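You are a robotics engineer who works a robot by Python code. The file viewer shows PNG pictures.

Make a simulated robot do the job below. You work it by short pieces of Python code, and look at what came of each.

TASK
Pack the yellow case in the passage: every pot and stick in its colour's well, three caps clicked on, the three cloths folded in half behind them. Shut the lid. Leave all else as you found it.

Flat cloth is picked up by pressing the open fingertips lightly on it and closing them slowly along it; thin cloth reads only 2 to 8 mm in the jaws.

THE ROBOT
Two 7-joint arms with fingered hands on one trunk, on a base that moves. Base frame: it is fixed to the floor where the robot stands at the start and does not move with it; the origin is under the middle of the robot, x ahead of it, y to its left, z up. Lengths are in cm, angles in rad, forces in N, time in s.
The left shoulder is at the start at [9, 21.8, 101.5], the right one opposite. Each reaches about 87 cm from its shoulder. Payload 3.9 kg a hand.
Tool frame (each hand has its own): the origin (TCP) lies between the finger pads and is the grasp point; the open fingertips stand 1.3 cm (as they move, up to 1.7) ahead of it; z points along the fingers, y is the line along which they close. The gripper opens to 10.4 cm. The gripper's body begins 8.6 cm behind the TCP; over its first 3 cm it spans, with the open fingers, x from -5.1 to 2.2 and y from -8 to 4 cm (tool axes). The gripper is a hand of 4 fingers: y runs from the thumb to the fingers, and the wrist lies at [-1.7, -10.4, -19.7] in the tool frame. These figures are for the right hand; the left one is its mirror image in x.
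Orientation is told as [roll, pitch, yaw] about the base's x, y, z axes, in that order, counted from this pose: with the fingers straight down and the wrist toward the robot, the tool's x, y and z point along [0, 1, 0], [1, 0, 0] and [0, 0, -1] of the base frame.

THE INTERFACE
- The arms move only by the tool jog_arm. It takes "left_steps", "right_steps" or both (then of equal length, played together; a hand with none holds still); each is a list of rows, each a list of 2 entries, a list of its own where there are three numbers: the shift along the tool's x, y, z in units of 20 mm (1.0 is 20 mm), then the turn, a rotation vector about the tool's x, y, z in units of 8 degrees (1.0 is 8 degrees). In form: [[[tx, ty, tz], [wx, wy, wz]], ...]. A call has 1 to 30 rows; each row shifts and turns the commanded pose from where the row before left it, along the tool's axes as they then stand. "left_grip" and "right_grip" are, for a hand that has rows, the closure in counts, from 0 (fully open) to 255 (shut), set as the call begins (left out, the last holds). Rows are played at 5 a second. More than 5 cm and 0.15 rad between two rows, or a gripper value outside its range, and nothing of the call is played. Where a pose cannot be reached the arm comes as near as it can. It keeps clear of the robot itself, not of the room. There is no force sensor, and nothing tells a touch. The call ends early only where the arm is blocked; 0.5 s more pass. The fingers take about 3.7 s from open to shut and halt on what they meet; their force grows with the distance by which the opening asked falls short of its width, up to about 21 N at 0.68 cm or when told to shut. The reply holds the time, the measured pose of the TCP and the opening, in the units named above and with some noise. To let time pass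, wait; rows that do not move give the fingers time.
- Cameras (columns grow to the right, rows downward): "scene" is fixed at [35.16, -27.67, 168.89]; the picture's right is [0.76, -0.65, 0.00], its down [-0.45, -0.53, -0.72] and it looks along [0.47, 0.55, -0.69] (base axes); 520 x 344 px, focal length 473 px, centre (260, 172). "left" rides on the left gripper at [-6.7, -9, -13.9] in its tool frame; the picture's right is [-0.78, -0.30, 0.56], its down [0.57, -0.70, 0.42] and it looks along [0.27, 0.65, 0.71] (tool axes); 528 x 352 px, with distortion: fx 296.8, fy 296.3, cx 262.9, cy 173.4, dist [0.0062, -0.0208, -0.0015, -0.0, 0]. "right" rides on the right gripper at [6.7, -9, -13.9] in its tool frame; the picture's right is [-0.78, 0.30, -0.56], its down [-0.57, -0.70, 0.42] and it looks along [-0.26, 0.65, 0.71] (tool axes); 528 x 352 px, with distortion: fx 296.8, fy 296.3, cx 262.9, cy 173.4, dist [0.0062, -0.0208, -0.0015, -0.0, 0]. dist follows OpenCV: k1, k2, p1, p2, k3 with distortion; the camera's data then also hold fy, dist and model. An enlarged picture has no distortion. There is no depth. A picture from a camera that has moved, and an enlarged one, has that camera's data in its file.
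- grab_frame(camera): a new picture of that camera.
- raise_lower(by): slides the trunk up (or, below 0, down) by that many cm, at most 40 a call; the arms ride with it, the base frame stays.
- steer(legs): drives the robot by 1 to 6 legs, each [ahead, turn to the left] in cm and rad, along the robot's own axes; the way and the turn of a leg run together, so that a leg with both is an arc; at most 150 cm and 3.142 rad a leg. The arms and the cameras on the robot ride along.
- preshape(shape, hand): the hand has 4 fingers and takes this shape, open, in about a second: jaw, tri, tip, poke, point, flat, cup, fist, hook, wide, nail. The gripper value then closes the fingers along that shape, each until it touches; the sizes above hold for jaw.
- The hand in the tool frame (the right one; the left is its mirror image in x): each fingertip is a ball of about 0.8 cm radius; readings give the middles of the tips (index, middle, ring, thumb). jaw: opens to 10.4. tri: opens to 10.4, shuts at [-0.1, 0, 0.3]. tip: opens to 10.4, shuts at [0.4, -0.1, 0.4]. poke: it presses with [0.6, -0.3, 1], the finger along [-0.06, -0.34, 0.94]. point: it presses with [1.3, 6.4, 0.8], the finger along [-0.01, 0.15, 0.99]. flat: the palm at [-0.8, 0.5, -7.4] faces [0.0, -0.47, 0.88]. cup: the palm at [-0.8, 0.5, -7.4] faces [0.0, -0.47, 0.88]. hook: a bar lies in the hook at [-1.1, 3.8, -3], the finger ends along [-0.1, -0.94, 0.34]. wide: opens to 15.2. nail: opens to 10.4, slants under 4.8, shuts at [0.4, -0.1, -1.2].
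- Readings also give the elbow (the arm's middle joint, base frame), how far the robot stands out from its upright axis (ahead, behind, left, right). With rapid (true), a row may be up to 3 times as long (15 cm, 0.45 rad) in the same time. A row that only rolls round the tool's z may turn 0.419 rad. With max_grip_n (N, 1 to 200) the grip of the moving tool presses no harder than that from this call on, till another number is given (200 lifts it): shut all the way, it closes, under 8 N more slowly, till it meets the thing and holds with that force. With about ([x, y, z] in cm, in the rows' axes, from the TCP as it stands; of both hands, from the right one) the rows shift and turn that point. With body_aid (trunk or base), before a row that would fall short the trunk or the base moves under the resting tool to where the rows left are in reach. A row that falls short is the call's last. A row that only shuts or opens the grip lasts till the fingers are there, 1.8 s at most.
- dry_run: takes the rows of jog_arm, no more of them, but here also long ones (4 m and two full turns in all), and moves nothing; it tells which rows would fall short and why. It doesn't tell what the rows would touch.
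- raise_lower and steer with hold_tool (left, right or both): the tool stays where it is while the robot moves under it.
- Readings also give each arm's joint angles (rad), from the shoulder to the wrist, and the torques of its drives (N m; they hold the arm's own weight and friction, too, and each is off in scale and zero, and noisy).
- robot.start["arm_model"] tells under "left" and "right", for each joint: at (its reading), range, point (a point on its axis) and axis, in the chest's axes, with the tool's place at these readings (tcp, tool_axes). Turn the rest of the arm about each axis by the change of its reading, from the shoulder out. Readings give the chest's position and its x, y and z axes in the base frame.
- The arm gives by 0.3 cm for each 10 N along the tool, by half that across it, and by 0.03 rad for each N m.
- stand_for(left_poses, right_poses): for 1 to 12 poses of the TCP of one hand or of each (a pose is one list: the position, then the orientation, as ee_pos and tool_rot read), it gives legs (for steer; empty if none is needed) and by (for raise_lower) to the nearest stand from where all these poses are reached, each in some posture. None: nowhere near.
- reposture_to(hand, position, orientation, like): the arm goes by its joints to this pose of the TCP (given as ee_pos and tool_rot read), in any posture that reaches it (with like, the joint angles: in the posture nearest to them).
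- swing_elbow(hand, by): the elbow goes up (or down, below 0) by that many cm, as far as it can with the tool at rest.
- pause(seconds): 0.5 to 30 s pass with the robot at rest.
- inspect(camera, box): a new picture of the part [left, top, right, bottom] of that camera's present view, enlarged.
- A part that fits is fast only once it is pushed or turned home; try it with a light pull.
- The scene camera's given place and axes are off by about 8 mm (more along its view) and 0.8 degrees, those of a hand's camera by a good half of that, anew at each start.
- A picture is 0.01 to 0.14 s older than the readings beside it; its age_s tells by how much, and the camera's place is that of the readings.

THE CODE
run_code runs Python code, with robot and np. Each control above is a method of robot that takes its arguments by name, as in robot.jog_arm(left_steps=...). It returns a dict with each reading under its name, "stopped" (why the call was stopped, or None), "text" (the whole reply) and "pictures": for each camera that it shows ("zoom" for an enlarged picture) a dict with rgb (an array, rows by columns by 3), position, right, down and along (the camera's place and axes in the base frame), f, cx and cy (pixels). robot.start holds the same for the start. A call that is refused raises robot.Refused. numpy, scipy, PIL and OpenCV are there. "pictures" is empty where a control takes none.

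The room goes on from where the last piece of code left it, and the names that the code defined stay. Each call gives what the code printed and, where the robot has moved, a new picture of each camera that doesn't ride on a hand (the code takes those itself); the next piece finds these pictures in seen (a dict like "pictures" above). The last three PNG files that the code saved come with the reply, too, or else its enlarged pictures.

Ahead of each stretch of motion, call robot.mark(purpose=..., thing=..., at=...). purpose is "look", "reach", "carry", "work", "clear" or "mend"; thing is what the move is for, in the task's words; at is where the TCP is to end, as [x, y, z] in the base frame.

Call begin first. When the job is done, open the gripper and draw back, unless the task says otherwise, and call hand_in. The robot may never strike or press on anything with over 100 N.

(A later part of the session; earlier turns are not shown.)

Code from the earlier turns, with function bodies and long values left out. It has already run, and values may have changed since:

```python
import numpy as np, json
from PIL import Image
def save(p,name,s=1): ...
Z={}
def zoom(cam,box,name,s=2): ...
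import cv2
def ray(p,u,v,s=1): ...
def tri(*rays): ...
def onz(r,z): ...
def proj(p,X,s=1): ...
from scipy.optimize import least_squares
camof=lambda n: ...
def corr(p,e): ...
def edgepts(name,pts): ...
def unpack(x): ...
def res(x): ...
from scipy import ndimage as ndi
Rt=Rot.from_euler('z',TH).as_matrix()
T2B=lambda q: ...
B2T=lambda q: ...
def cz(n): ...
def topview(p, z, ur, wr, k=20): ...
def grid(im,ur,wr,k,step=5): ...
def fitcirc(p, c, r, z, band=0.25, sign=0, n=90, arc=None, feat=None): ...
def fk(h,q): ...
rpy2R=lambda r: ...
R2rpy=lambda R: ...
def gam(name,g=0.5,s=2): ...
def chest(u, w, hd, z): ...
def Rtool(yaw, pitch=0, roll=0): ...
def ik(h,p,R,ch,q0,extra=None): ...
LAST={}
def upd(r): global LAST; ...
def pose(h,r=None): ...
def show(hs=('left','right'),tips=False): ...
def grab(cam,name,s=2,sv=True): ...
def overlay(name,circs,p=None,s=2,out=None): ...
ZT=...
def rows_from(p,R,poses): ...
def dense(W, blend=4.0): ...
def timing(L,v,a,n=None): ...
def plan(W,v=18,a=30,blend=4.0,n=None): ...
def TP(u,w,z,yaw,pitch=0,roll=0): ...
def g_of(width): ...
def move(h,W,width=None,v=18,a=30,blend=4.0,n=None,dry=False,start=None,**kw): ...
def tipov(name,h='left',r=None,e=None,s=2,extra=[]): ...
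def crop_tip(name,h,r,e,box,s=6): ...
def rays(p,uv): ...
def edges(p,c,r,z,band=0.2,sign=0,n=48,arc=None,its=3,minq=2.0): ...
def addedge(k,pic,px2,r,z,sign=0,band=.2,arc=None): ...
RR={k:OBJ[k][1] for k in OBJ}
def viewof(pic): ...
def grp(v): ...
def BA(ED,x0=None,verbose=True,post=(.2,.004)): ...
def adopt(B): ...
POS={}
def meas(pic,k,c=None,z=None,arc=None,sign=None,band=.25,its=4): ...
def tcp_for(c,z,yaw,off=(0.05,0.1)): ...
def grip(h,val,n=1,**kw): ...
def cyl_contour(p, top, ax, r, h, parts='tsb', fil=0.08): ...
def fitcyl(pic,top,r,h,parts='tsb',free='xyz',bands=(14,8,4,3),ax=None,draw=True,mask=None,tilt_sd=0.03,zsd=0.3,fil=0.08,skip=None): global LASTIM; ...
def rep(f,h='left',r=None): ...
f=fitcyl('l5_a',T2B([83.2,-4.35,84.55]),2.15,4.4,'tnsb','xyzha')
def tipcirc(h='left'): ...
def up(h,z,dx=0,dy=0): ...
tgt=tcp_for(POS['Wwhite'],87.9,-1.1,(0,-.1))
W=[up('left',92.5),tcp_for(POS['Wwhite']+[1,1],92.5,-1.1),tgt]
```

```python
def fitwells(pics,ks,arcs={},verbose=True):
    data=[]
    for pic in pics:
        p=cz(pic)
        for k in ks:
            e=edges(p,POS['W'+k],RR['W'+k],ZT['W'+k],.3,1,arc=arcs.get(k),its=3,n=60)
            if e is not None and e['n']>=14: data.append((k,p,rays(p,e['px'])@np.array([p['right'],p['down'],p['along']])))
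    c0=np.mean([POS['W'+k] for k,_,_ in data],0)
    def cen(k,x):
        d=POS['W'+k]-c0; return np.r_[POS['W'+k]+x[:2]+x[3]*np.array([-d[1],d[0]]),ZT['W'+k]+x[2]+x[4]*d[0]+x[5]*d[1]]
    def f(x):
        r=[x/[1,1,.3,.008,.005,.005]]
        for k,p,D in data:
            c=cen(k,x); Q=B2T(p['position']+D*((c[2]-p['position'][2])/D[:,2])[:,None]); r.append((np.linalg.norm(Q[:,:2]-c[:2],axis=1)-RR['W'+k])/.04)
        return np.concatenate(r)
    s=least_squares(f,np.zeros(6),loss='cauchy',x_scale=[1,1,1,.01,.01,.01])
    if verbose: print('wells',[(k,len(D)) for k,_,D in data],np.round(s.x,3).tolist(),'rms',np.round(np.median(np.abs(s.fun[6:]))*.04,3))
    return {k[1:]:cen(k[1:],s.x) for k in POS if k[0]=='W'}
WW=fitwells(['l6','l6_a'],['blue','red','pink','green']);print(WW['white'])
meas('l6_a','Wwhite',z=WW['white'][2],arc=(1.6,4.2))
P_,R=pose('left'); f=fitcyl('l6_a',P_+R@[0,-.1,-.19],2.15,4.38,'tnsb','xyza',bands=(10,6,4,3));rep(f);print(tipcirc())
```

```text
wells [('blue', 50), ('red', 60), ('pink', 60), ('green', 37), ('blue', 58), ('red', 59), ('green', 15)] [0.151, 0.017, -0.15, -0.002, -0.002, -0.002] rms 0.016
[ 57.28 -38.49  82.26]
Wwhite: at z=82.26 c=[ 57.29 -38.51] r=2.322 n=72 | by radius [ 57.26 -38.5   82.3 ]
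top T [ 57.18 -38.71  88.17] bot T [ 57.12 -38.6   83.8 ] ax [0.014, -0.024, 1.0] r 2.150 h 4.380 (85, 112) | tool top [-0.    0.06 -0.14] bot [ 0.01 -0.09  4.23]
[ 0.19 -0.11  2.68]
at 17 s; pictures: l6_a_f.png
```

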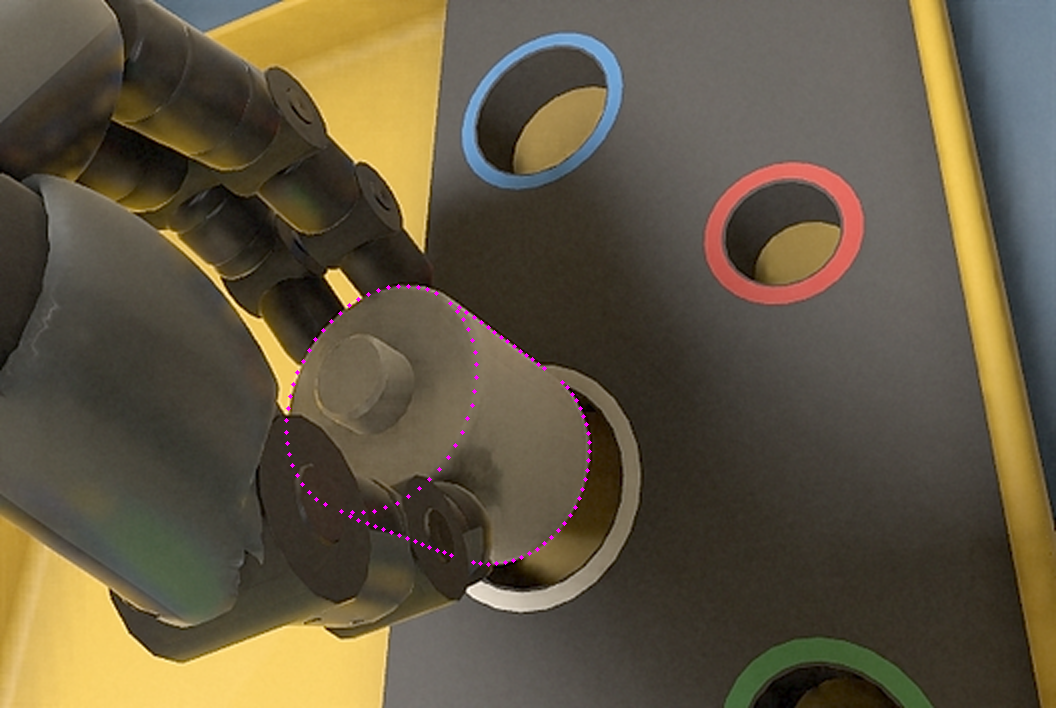

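```python
def shift(h,d,R=None):
    p,R_=pose(h); return (p+T2B(d),R_ if R is None else R)
# well floor depth from the red and blue wells
for k,arc in(('blue',(-1.9,-0.2)),('red',(-2.2,-0.5))):
    for z in(79.8,80.0,80.2):
        e=edges(cz('l6_a'),WW[k][:2],RR['W'+k],z,.3,-1,arc=arc,its=2); print(k,z,None if e is None else (e['c']-WW[k][:2],e['n']))
tgt=shift('left',[.15,.125,-1.3]);robot.mark(purpose='carry',thing='white pot',at=(tgt[0]-[0,0,2.4]).tolist())
move('left',[tgt],v=5); print(B2T(tgt[0])); show(['left'],True)
zoom('left',[190,110,400,320],'l7_a')
WW=fitwells(['l7_a'],['blue','red','pink','green']);print(WW['white'])
P_,R=pose('left'); f=fitcyl('l7_a',P_+R@[0,0,-.15],2.15,4.38,'tnsb','xyza',bands=(6,4,3));rep(f);print(tipcirc())
```

```text
blue 79.8 (array([ 0.17, -0.23]), 48)
blue 80.0 (array([ 0.06, -0.07]), 48)
blue 80.2 (array([-0.05,  0.08]), 48)
red 79.8 (array([ 0.08, -0.15]), 48)
red 80.0 (array([ 0.04, -0.04]), 48)
red 80.2 (array([-0.01,  0.06]), 48)
[ 57.31 -38.53  86.73]
left T [ 57.34 -38.54  86.79] rpy [-0.005, -0.006, -1.097] w 3.38 elb [ 59.18   6.32 105.02] q [1.208, 0.194, -1.389, 1.768, 0.658, -1.14, 0.974]
   tips [[-0.93, 2.33, 0.45], [1.12, 2.41, 0.37], [3.07, -0.56, -6.39], [-0.01, -2.78, 0.25]] tq [11.8, 1.25, 9.95, 4.42, -1.49, 0.52, -0.01]
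t 17.4 chest [ 20.89  -6.73 114.73] hd 0.296
wells [('blue', 59), ('red', 59), ('green', 19)] [0.14, 0.016, -0.117, -0.001, 0.003, 0.005] rms 0.015
[ 57.27 -38.49  82.34]
top T [ 57.26 -38.56  87.  ] bot T [ 57.32 -38.46  82.62] ax [-0.012, -0.023, 1.0] r 2.150 h 4.380 (85, 112) | tool top [-0.08 -0.01 -0.21] bot [ 0.03 -0.1   4.17]
[ 0.19 -0.11  2.68]
at 17 s; pictures: scene, l7_a.png, l7_a_f.png
```

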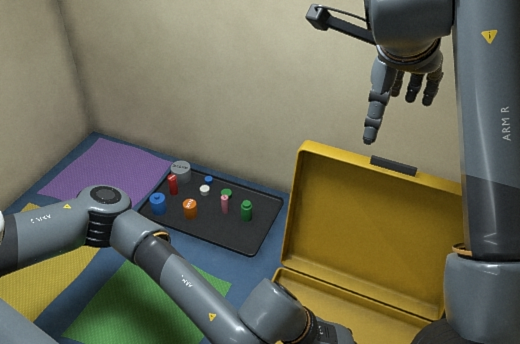

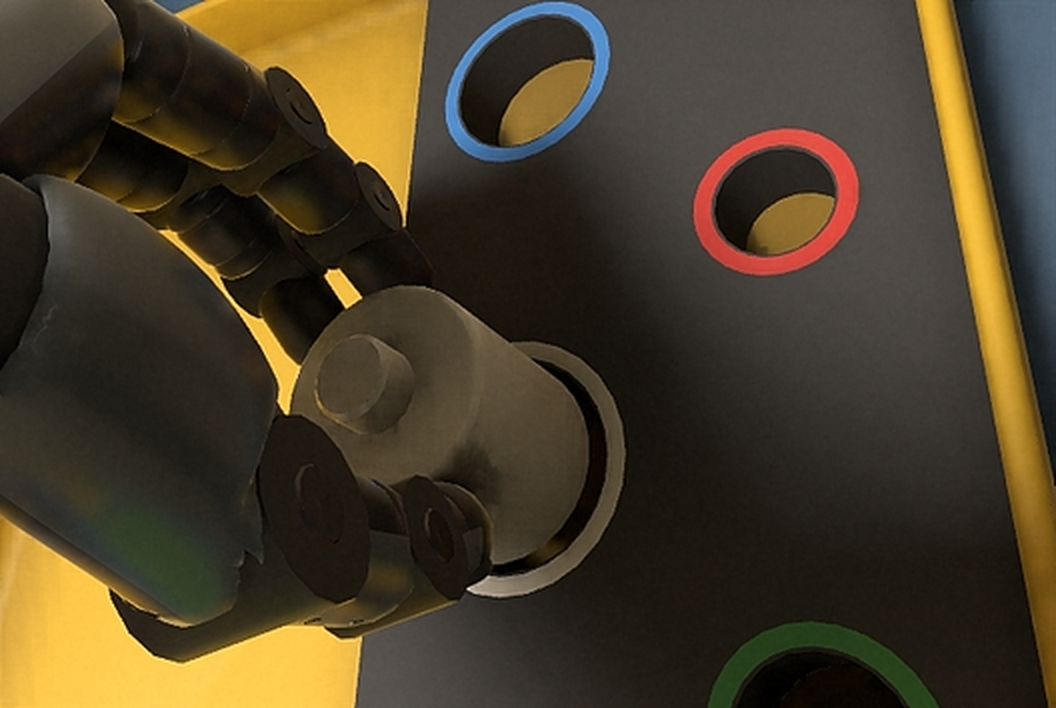

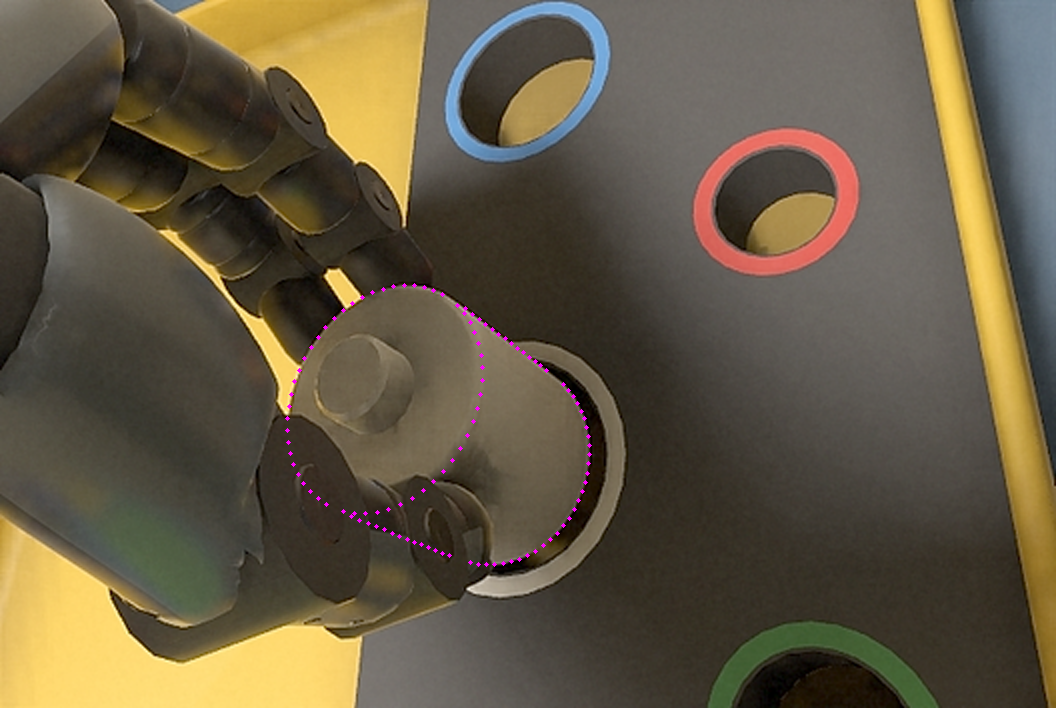

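```python
tgt=shift('left',[-.03,0.0,-2.47])
move('left',[tgt],v=4); print(B2T(tgt[0])); show(['left'],True)
zoom('left',[190,110,400,320],'l8_a')
P_,R=pose('left'); f=fitcyl('l8_a',P_+R@[0,0,-.15],2.15,2.,'tns','xyz',bands=(6,4,3));rep(f)
```

```text
[ 57.31 -38.54  84.32]
left T [ 57.36 -38.51  84.5 ] rpy [-0.005, -0.007, -1.098] w 3.4 elb [ 58.68   6.48 104.01] q [1.173, 0.183, -1.424, 1.737, 0.616, -1.103, 0.977]
   tips [[-0.93, 2.33, 0.45], [1.04, 2.31, 0.41], [3.07, -0.56, -6.39], [-0.01, -2.78, 0.25]] tq [10.66, 0.32, 8.67, 4.51, -1.15, 0.6, -0.01]
t 18.6 chest [ 20.85  -6.68 114.74] hd 0.296
top T [ 57.21 -38.4   84.82] bot T [ 57.21 -38.4   82.82] ax [0.0, -0.0, 1.0] r 2.150 h 2.000 (56, 82) | tool top [-0.09 -0.17 -0.32] bot [-0.08 -0.18  1.68]
at 19 s; pictures: scene, l8_a.png, l8_a_f.png
```

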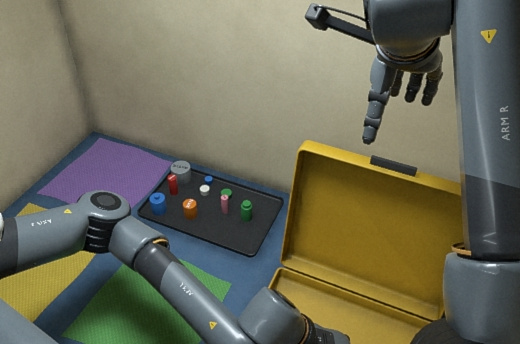

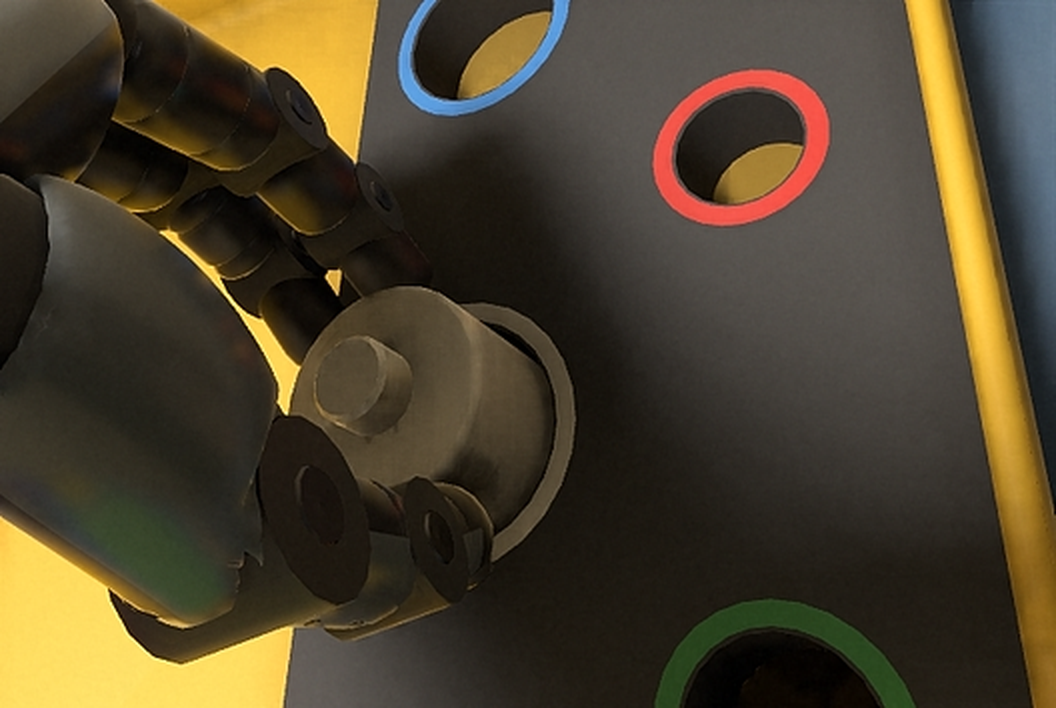

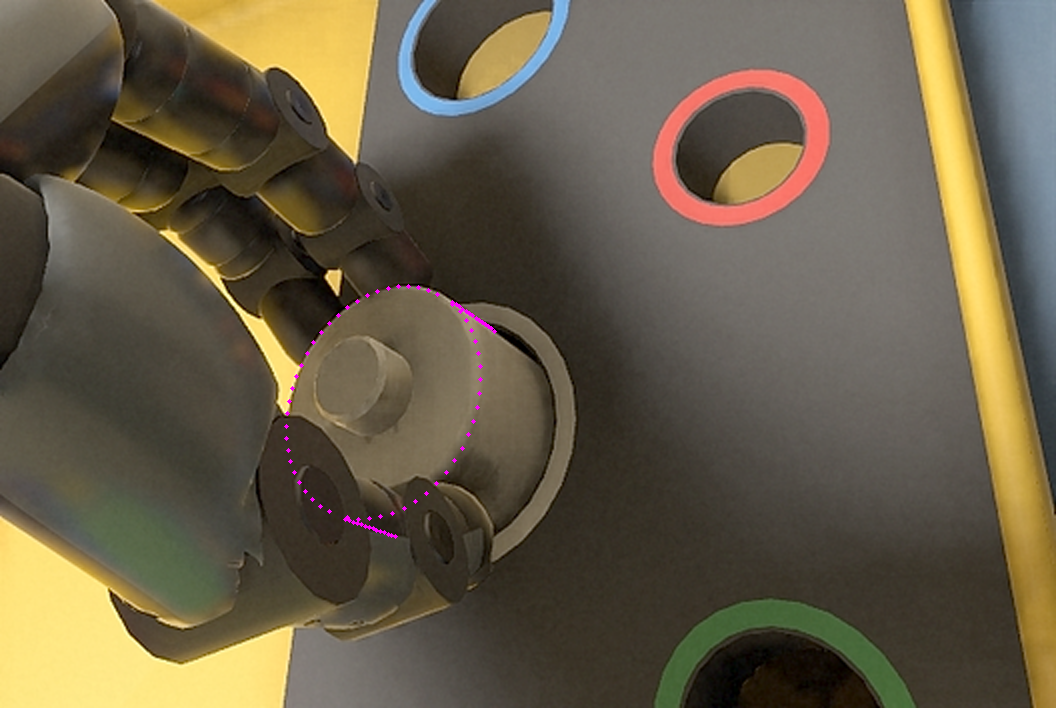

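```python
YAW={'orange':-0.17,'blue':-0.05,'green':-0.36,'pink':-0.27,'red':-0.03,'grey':-0.3}
OFF=np.array([0.03,0.22])   # local offset seen at the tray
tgt=tcp_for(POS['orange']+OFF,90.0,YAW['orange'],(0,-.05))
robot.mark(purpose='clear',thing='white pot',at=up('left',91)[0].tolist())
grip('left',g_of(5.2)); show(['left'],True)
zoom('left',[190,110,400,320],'l9_a')
robot.mark(purpose='reach',thing='orange pot',at=tgt[0].tolist())
move('left',[up('left',92),tcp_for(POS['orange']+[-3,-2],92,YAW['orange']),tgt],blend=[4,4]); show(['left'],True)
grab('left','l10',sv=False); zoom('left',[215,160,365,305],'l10_a')
f=fitcyl('l10_a',T2B([*(POS['orange']+OFF),ZT['orange']]),1.6,4.1,'tnsb','xyzh');rep(f)
```

```text
left T [ 57.35 -38.53  84.26] rpy [-0.005, -0.005, -1.099] w 5.18 elb [ 58.7    6.47 103.93] q [1.171, 0.183, -1.426, 1.733, 0.614, -1.101, 0.977]
   tips [[-1.03, 3.26, 0.39], [1.04, 3.39, 0.41], [3.04, -0.68, -5.51], [-0.03, -3.48, 0.29]] tq [11.76, 0.57, 9.74, 4.66, -1.39, 0.44, -0.03]
t 20.0 chest [ 20.88  -6.72 114.73] hd 0.296
left T [84.22  5.12 90.2 ] rpy [0.004, 0.004, -0.173] w 5.2 elb [ 51.6   35.36 110.42] q [0.817, 1.236, -0.962, 2.037, 0.791, -1.133, 1.086]
   tips [[-1.03, 3.26, 0.39], [1.04, 3.39, 0.41], [2.99, -0.67, -5.35], [-0.03, -3.48, 0.29]] tq [12.17, 7.8, 10.08, 2.74, -1.49, 0.44, 0.01]
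t 24.6 chest [ 20.9   -6.72 114.62] hd 0.296
top T [84.1   5.04 84.31] bot T [84.1   5.04 80.21] ax [0.0, -0.0, 1.0] r 1.600 h 4.095 (110, 112) | tool top [-0.12 -0.08  5.89] bot [-0.14 -0.06  9.99]
at 25 s; pictures: scene, l9_a.png, l10_a.png, l10_a_f.png
```

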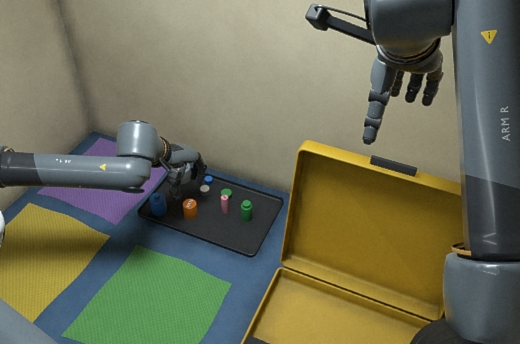

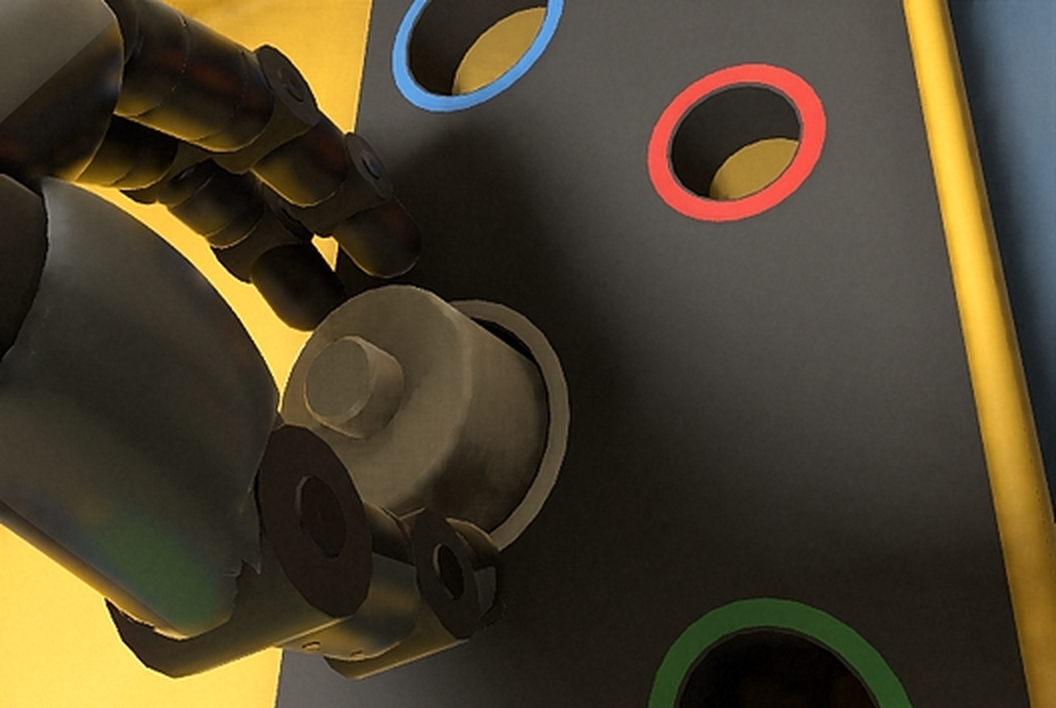

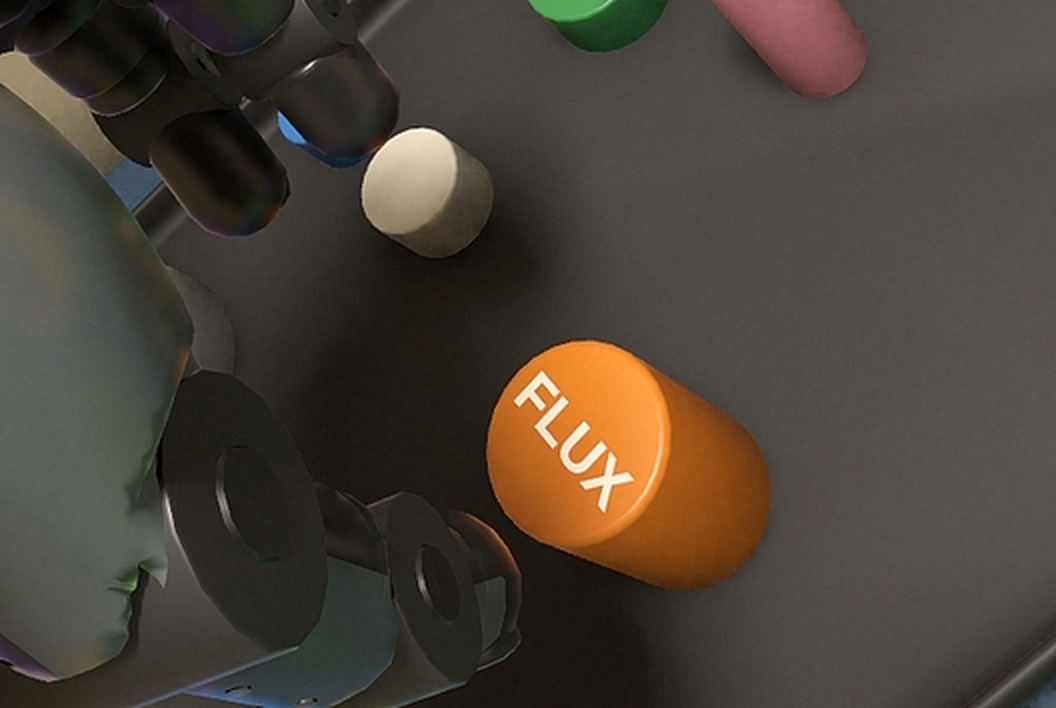

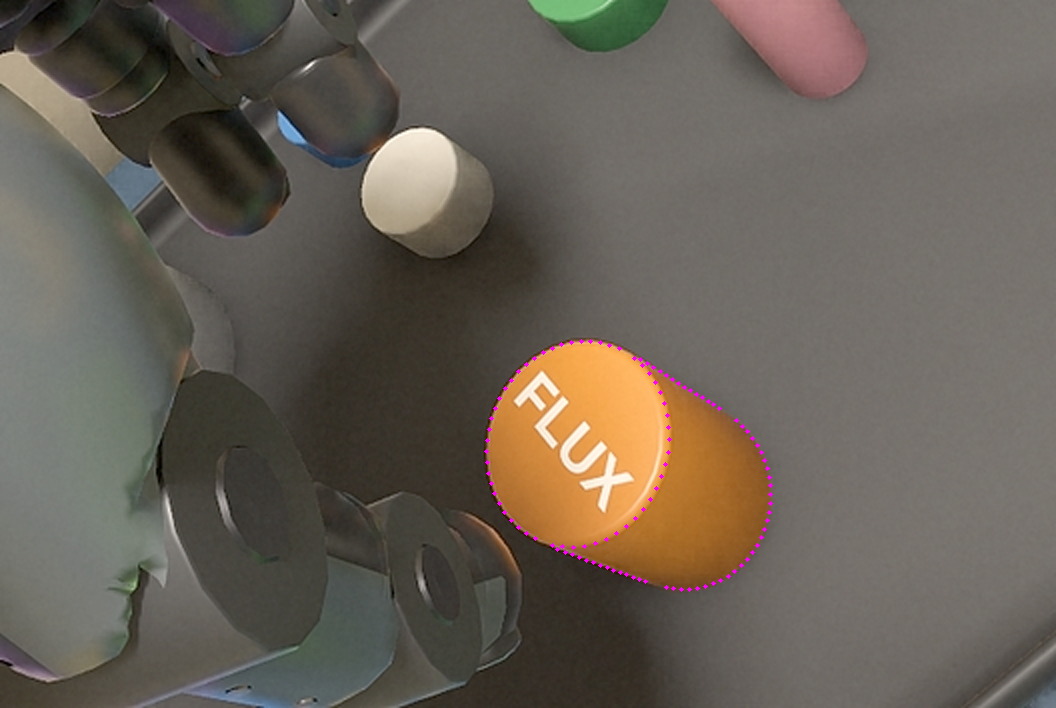

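```python
HH={'white':4.4,'blue':4.4,'green':4.4,'orange':4.1,'pink':5.05,'red':5.5,'grey':3.8}
RAD={'white':2.15,'blue':1.85,'green':1.35,'orange':1.6,'pink':.85,'red':1.1,'grey':2.55,'wcap':1.2,'bcap':1.0,'gcap':1.38}
NP=[10]
def nm(s='a'):
    NP[0]+=1; return f'l{NP[0]}_{s}'
def pick(k,f,depth,yaw,force=10,thing=None):
    top=B2T(f['top']); tgt=tcp_for(top[:2],top[2]-depth+0.35-0.08,yaw,(0.02,-0.05))
    robot.mark(purpose='reach',thing=thing or k+' pot',at=tgt[0].tolist())
    move('left',[tgt],v=10); grip('left',255,max_grip_n=force); show(['left'],True)
    P_,R=pose('left'); n=nm(); zoom('left',[200,150,340,290],n)
    tc=tipcirc(); print('tipcirc',tc)
    q=P_+R@[0,-.08,0]; q[2]=top[2]
    g_=fitcyl(n,q,RAD[k],f['h'],'tnsb','xyza',zsd=.05,bands=(10,6,4,3)); rep(g_)
    import os; os.remove(n+'.png')
    return dict(top=R.T@(g_['top']-P_),bot=R.T@(g_['bot']-P_),h=f['h'])
WOFF=np.array([.14,.02])
def carry(k,H,yaw,thing=None,zc=88.0,hover=83.1):
    L=H['bot'][2]; c=POS['W'+k]+WOFF
    tgt=tcp_for(c,hover+L-0.1,yaw,H['bot'][:2])
    W=[up('left',zc+L),tcp_for(c+[.3,.3],zc+L,yaw),tgt]
    robot.mark(purpose='carry',thing=thing or k+' pot',at=tgt[0].tolist())
    move('left',W,blend=[4,3.5]); show(['left'],True)
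def check(k,H,ks,arcs={}):
    n=nm(); grab('left',n[:-2],sv=False); zoom('left',[200,140,380,320],n)
    import os; os.remove(n+'.png')
    WW=fitwells([n[:-2],n],ks,arcs); P_,R=pose('left')
    f=fitcyl(n,P_+R@H['top'],RAD[k],H['h'],'tnsb','xyza',zsd=.06,bands=(10,6,4,3)); rep(f)
    im=LASTIM.copy(); an=np.linspace(0,2*np.pi,60); c=WW[k]
    for u,v in proj(cz(n),np.c_[c[0]+RR['W'+k]*np.cos(an),c[1]+RR['W'+k]*np.sin(an),np.full(60,c[2])]@Rt.T,2): cv2.circle(im,(int(round(u)),int(round(v))),1,(0,255,255),-1)
    Image.fromarray(im).save(n+'_f.png')
    d=c-B2T(f['bot']+f['ax']*0.6); d[2]=c[2]-B2T(f['bot'])[2]; print('well',c,'delta',d)
    return d,f,n
H=pick('orange',f,0.5,YAW['orange'])
carry('orange',H,-0.8)
d,f,n=check('orange',H,['green','red','grey','blue'])
```

```text
left T [84.18  5.   84.07] rpy [-0.002, -0.002, -0.171] w 2.52 elb [ 51.34  34.83 107.7 ] q [0.742, 1.171, -1.035, 1.965, 0.646, -1.035, 1.134]
   tips [[-0.83, 1.68, 0.43], [1.04, 1.6, 0.43], [2.99, -0.67, -5.35], [0.07, -2.65, 0.29]] tq [11.83, 8.27, 9.95, 3.45, -1.37, 0.38, 0.0]
t 27.5 chest [ 20.9   -6.72 114.64] hd 0.296
tipcirc [ 0.02 -0.4   2.25]
top T [84.08  5.18 84.17] bot T [83.91  5.15 80.08] ax [0.041, 0.007, 0.999] r 1.600 h 4.095 (83, 112) | tool top [ 0.16 -0.13 -0.1 ] bot [ 0.11 -0.3   3.99]
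left T [ 51.39 -26.02  86.87] rpy [0.002, 0.0, -0.799] w 2.2 elb [ 58.65  14.61 102.  ] q [1.037, 0.429, -1.485, 2.279, 0.384, -1.52, 1.381]
   tips [[-0.83, 1.55, 0.39], [1.04, 1.6, 0.43], [3.03, -0.49, -6.44], [-0.02, -2.46, 0.35]] tq [9.27, 1.0, 8.0, 5.79, -1.66, 0.19, 0.05]
t 31.9 chest [ 20.9   -6.74 114.67] hd 0.296
wells [('green', 60), ('red', 60), ('grey', 21), ('blue', 54), ('green', 40), ('grey', 24)] [0.073, 0.049, -0.257, -0.002, -0.001, 0.003] rms 0.017
top T [ 51.57 -25.88  86.88] bot T [ 51.43 -25.73  82.79] ax [0.032, -0.038, 0.999] r 1.600 h 4.095 (86, 112) | tool top [ 0.22  0.02 -0.01] bot [ 0.22 -0.18  4.08]
well [ 51.12 -25.49  82.21] delta [-0.34  0.26 -0.58]
at 32 s; pictures: scene, l11_a_f.png, l12_a_f.png
```

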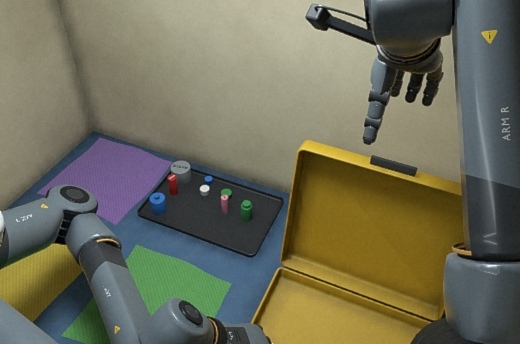

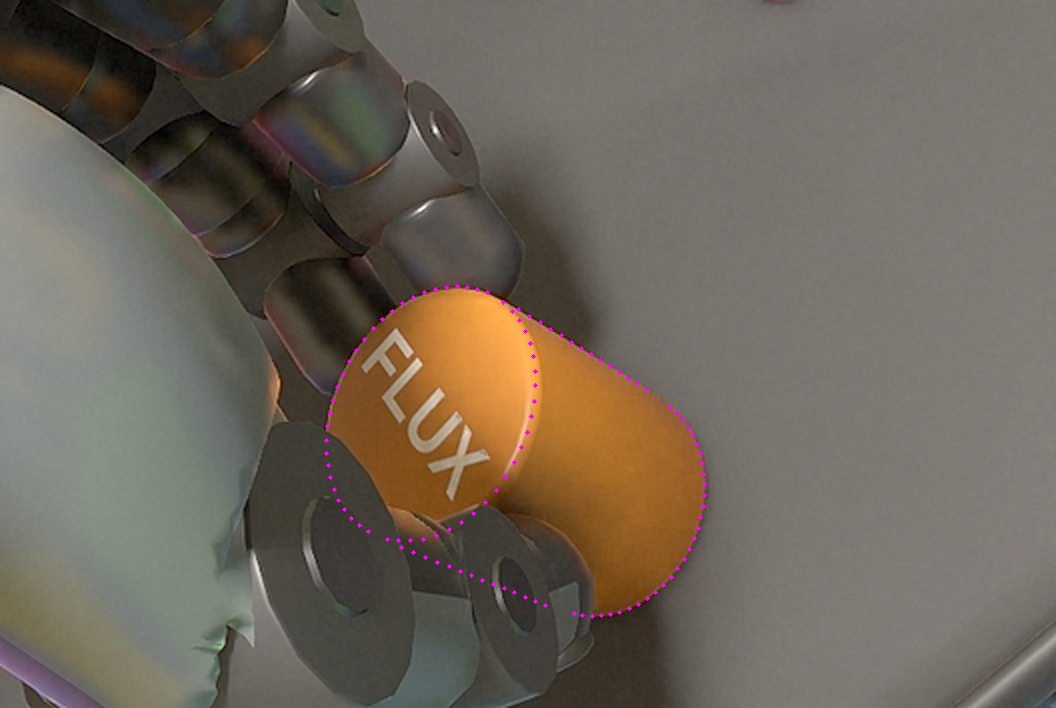

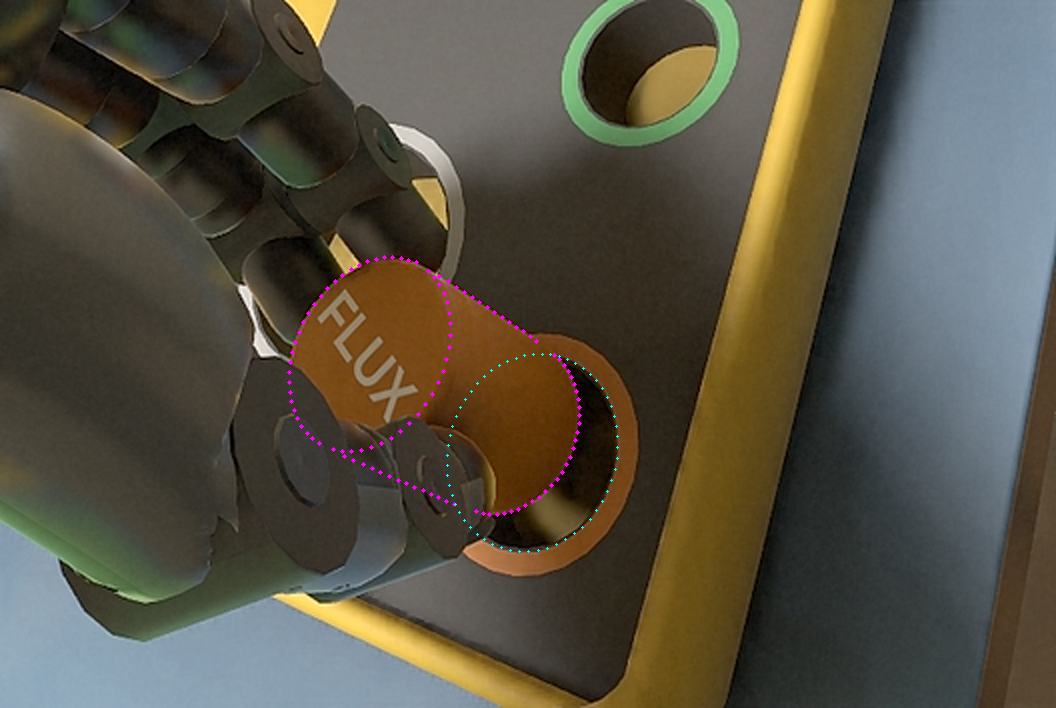

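```python
P_,R=pose('left')
for parts in('tsb','tnsb'):
  for zt in(-.35,-.24,-.12,0):
    ff=fitcyl(n,P_+R@[.1,-.1,zt],1.6,4.1,parts,'xya',bands=(10,6,4,3),draw=False,skip=lambda u,v:u<500 and v>350+(u-290)*0.3); print(parts,zt,end=' ');rep(ff)
ff=fitcyl(n,P_+R@[.1,-.1,-.2],1.6,4.1,'tsb','xyza',bands=(10,6,4,3),skip=lambda u,v:u<500 and v>350+(u-290)*0.3);rep(ff)
for parts in('tsb','tnsb'):
    ff=fitcyl('l10_a',T2B([84.1,5.04,84.3]),1.6,4.1,parts,'xyzh',draw=False);rep(ff)
print(tipcirc())
zoom('left',[235,185,325,275],'l12_b');
```

```text
tsb -0.35 top T [ 51.17 -25.76  87.22] bot T [ 51.3  -25.72  83.12] ax [-0.032, -0.011, 0.999] r 1.600 h 4.100 (56, 88) | tool top [ 0.02 -0.34 -0.35] bot [ 0.14 -0.28  3.75]
tsb -0.24 top T [ 51.3  -25.79  87.11] bot T [ 51.35 -25.73  83.01] ax [-0.013, -0.016, 1.0] r 1.600 h 4.100 (57, 88) | tool top [ 0.09 -0.23 -0.24] bot [ 0.16 -0.24  3.86]
tsb -0.12 top T [ 51.42 -25.83  86.99] bot T [ 51.4  -25.73  82.89] ax [0.004, -0.024, 1.0] r 1.600 h 4.100 (57, 88) | tool top [ 0.15 -0.11 -0.12] bot [ 0.2  -0.2   3.98]
tsb 0 top T [ 51.56 -25.86  86.87] bot T [ 51.45 -25.74  82.77] ax [0.026, -0.03, 0.999] r 1.600 h 4.100 (56, 88) | tool top [0.22 0.   0.  ] bot [ 0.22 -0.16  4.1 ]
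tnsb -0.35 top T [ 51.32 -25.78  87.22] bot T [ 51.26 -25.72  83.12] ax [0.012, -0.015, 1.0] r 1.600 h 4.100 (52, 112) | tool top [ 0.11 -0.23 -0.35] bot [ 0.11 -0.31  3.75]
tnsb -0.24 top T [ 51.39 -25.8   87.11] bot T [ 51.32 -25.72  83.01] ax [0.018, -0.02, 1.0] r 1.600 h 4.100 (64, 112) | tool top [ 0.15 -0.15 -0.24] bot [ 0.15 -0.27  3.86]
tnsb -0.12 top T [ 51.48 -25.83  86.99] bot T [ 51.38 -25.73  82.89] ax [0.026, -0.025, 0.999] r 1.600 h 4.100 (65, 112) | tool top [ 0.2  -0.07 -0.12] bot [ 0.18 -0.22  3.98]
tnsb 0 top T [ 51.58 -25.87  86.87] bot T [ 51.44 -25.74  82.77] ax [0.033, -0.032, 0.999] r 1.600 h 4.100 (66, 112) | tool top [0.23 0.02 0.  ] bot [ 0.22 -0.17  4.1 ]
top T [ 51.29 -25.79  87.12] bot T [ 51.35 -25.73  83.02] ax [-0.014, -0.016, 1.0] r 1.600 h 4.100 (57, 88) | tool top [ 0.08 -0.23 -0.25] bot [ 0.16 -0.24  3.85]
top T [84.14  5.07 84.24] bot T [84.14  5.07 80.1 ] ax [0.0, -0.0, 1.0] r 1.600 h 4.144 (88, 88) | tool top [45.15  0.56  2.72] bot [45.14  0.56  6.86]
top T [84.1   5.04 84.31] bot T [84.1   5.04 80.22] ax [0.0, -0.0, 1.0] r 1.600 h 4.091 (110, 112) | tool top [45.1   0.55  2.65] bot [45.09  0.55  6.74]
[ 0.16 -0.34  2.13]
at 32 s; pictures: l12_a_f.png, l12_b.png
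```

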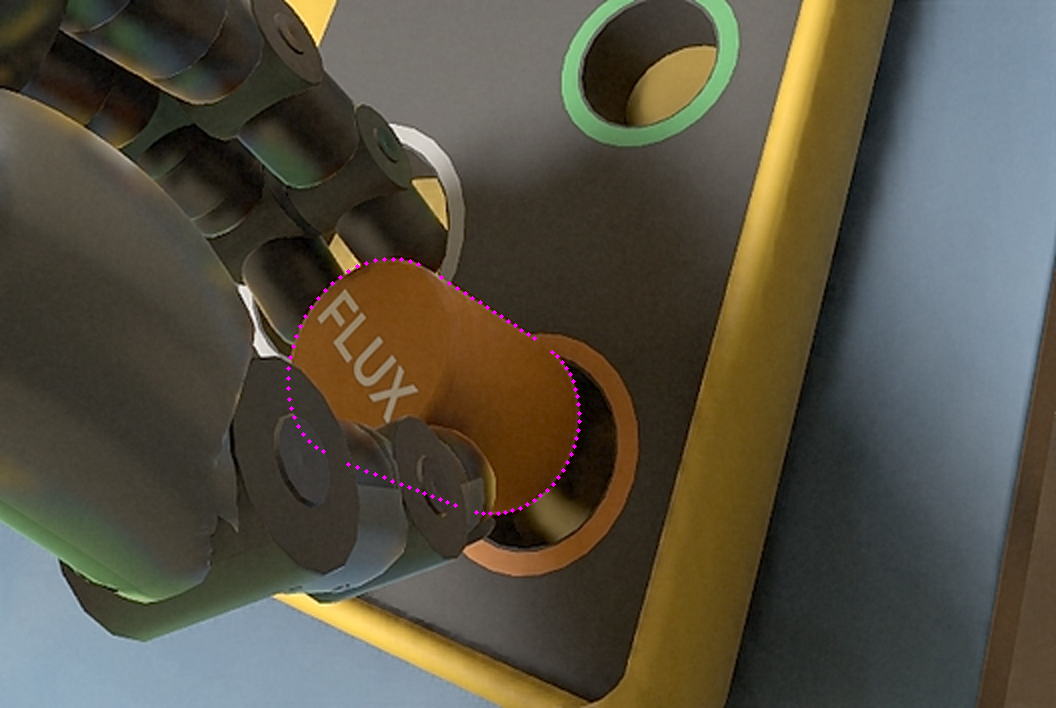

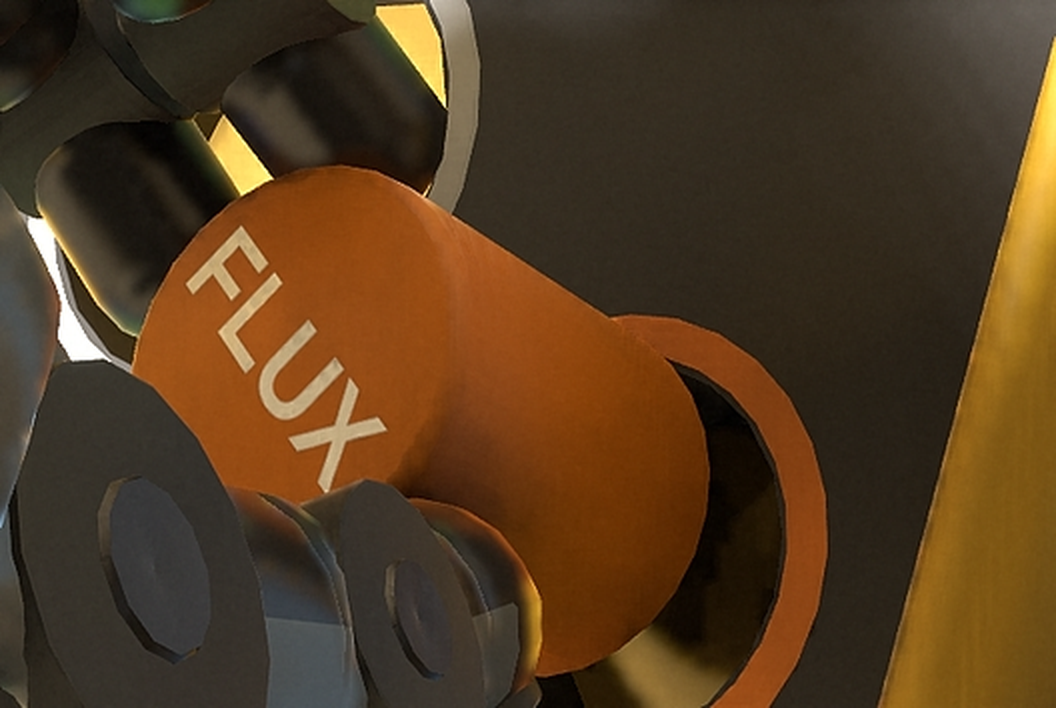

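```python
def insert(d,total,first=0.25):
    W=[shift('left',[d[0],d[1],-first]),shift('left',[d[0],d[1],-total])]
    move('left',W,v=4,a=12,blend=0.3); print('aim',B2T(W[-1][0])); show(['left'],True)
insert([-.25,.25],2.75)
n=nm(); zoom('left',[200,140,380,320],n);
```

```text
aim [ 51.14 -25.77  84.12]
left T [ 51.14 -25.76  84.12] rpy [0.002, 0.0, -0.799] w 2.18 elb [ 58.27  15.15 101.3 ] q [1.012, 0.436, -1.553, 2.248, 0.319, -1.47, 1.403]
   tips [[-0.83, 1.55, 0.39], [1.04, 1.6, 0.43], [3.03, -0.49, -6.44], [-0.02, -2.46, 0.35]] tq [9.1, 0.55, 8.06, 5.9, -1.55, 0.29, 0.0]
t 33.4 chest [ 20.89  -6.74 114.68] hd 0.296
at 33 s; pictures: scene, l13_a.png
```

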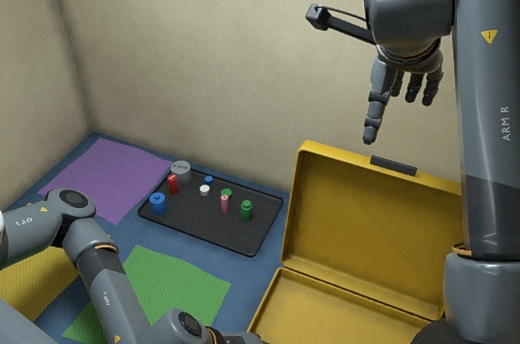

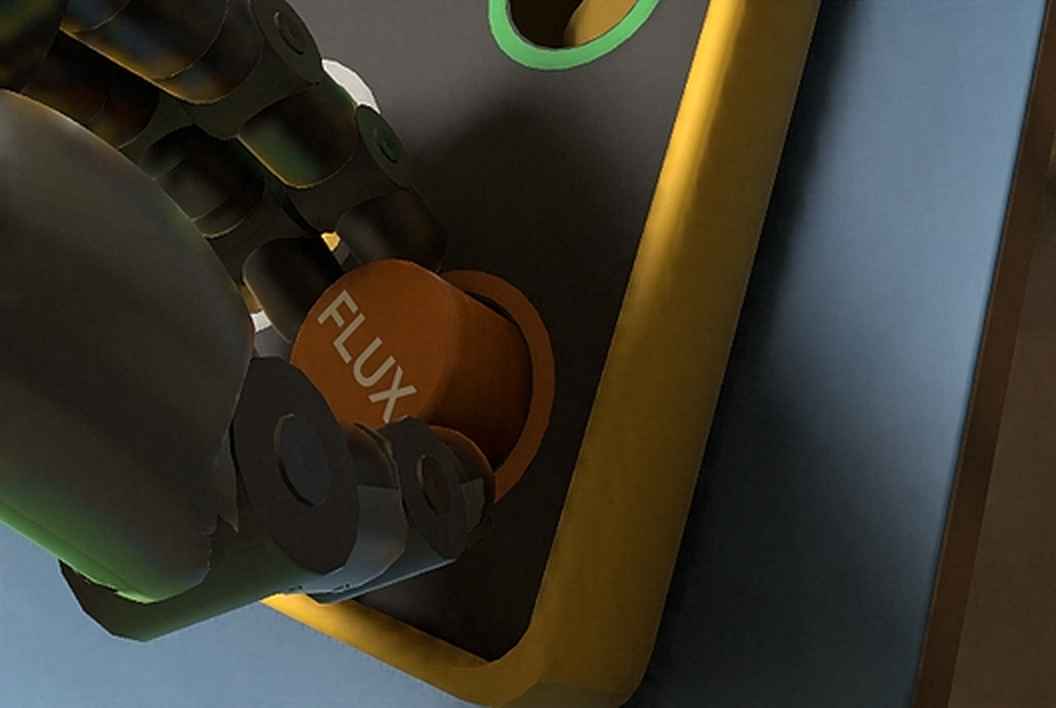

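```python
import os
def thumbmask(n):
    p=Z[n]
    def sk(u,v):
        x=(u/2-p['cx'])/p['f']*296.8+262.9; y=(v/2-p['cy'])/p['f']*296.8+173.4
        return x<283 and y>229+(x-246)*0.3
    return sk
def release_go(k0,wid,k,thing0=None,thing=None,zh=None,zc=92,tallw=None):
    robot.mark(purpose='clear',thing=thing0 or k0+' pot',at=up('left',zc)[0].tolist())
    grip('left',g_of(wid)); n0=nm(); zoom('left',[200,140,380,320],n0)
    tgt=tcp_for(POS[k]+OFF,zh or ZT[k]+5.0,YAW[k],(0,-.05))
    robot.mark(purpose='reach',thing=thing or k+' pot',at=tgt[0].tolist())
    move('left',[up('left',zc),tcp_for(POS[k]+[-3,-1.5],zc,YAW[k]),tgt],blend=[4,4],width=tallw); show(['left'])
    n=nm(); zoom('left',[215,160,365,305],n); os.remove(n+'.png')
    f=fitcyl(n,T2B([*(POS[k]+OFF),ZT[k]]),RAD[k],HH[k],'tsb','xyzh');rep(f)
    f2=fitcyl(n,f['top'],RAD[k],HH[k],'tnsb','xyzh');rep(f2)
    for q in('top','bot','h'): f[q]=(f[q]+f2[q])/2
    return f
def pick(k,f,depth,yaw,wid=None,force=10,thing=None,yo=-0.2):
    top=B2T(f['top']); tgt=tcp_for(top[:2],top[2]-depth+0.35,yaw,(0.08,yo))
    robot.mark(purpose='reach',thing=thing or k+' pot',at=tgt[0].tolist())
    move('left',[tgt],v=10,width=wid); grip('left',255,max_grip_n=force); show(['left'],True)
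    P_,R=pose('left'); n=nm(); zoom('left',[200,150,340,290],n); os.remove(n+'.png')
    print('tipcirc',tipcirc())
    q=P_+R@[0.05,-.2,0]; q[2]=top[2]
    g_=fitcyl(n,q,RAD[k],f['h'],'tsb','xya',bands=(10,6,4,3),skip=thumbmask(n)); rep(g_)
    return dict(top=R.T@(g_['top']-P_),bot=R.T@(g_['bot']-P_),h=f['h'])
def check(k,H,ks,arcs={}):
    n=nm(); grab('left',n[:-2],sv=False); zoom('left',[200,140,380,320],n); os.remove(n+'.png')
    WW=fitwells([n[:-2],n],ks,arcs); P_,R=pose('left')
    f=fitcyl(n,P_+R@H['top'],RAD[k],H['h'],'tsb','xyza',bands=(10,6,4,3),skip=thumbmask(n)); rep(f)
    f=fitcyl(n,P_+R@(H['top']+[0,0,.04]),RAD[k],H['h'],'tsb','xya',bands=(10,6,4,3),skip=thumbmask(n)); rep(f)
    im=LASTIM.copy(); an=np.linspace(0,2*np.pi,60); c=WW[k]
    for u,v in proj(cz(n),np.c_[c[0]+RR['W'+k]*np.cos(an),c[1]+RR['W'+k]*np.sin(an),np.full(60,c[2])]@Rt.T,2): cv2.circle(im,(int(round(u)),int(round(v))),1,(0,255,255),-1)
    Image.fromarray(im).save(n+'_f.png')
    d=c-B2T(f['bot']+f['ax']*0.6); d[2]=c[2]-B2T(f['bot'])[2]; print('well',c,'delta',d)
    return d,f,n
f=release_go('orange',4.1,'blue')
```

```text
left T [82.35 13.01 89.7 ] rpy [0.002, -0.003, -0.051] w 4.04 elb [ 45.12  36.43 101.7 ] q [0.318, 1.068, -0.4, 2.091, 0.642, -1.321, 0.88]
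t 39.2 chest [ 20.88  -6.72 114.69] hd 0.296
top T [82.23 12.84 84.54] bot T [82.23 12.84 80.09] ax [0.0, -0.0, 1.0] r 1.850 h 4.443 (82, 88) | tool top [-0.18 -0.13  5.16] bot [-0.19 -0.14  9.61]
top T [82.21 12.83 84.56] bot T [82.21 12.83 80.16] ax [0.0, -0.0, 1.0] r 1.850 h 4.409 (101, 112) | tool top [-0.2  -0.15  5.13] bot [-0.21 -0.16  9.54]
at 39 s; pictures: scene, l14_a.png, l15_a_f.png
```

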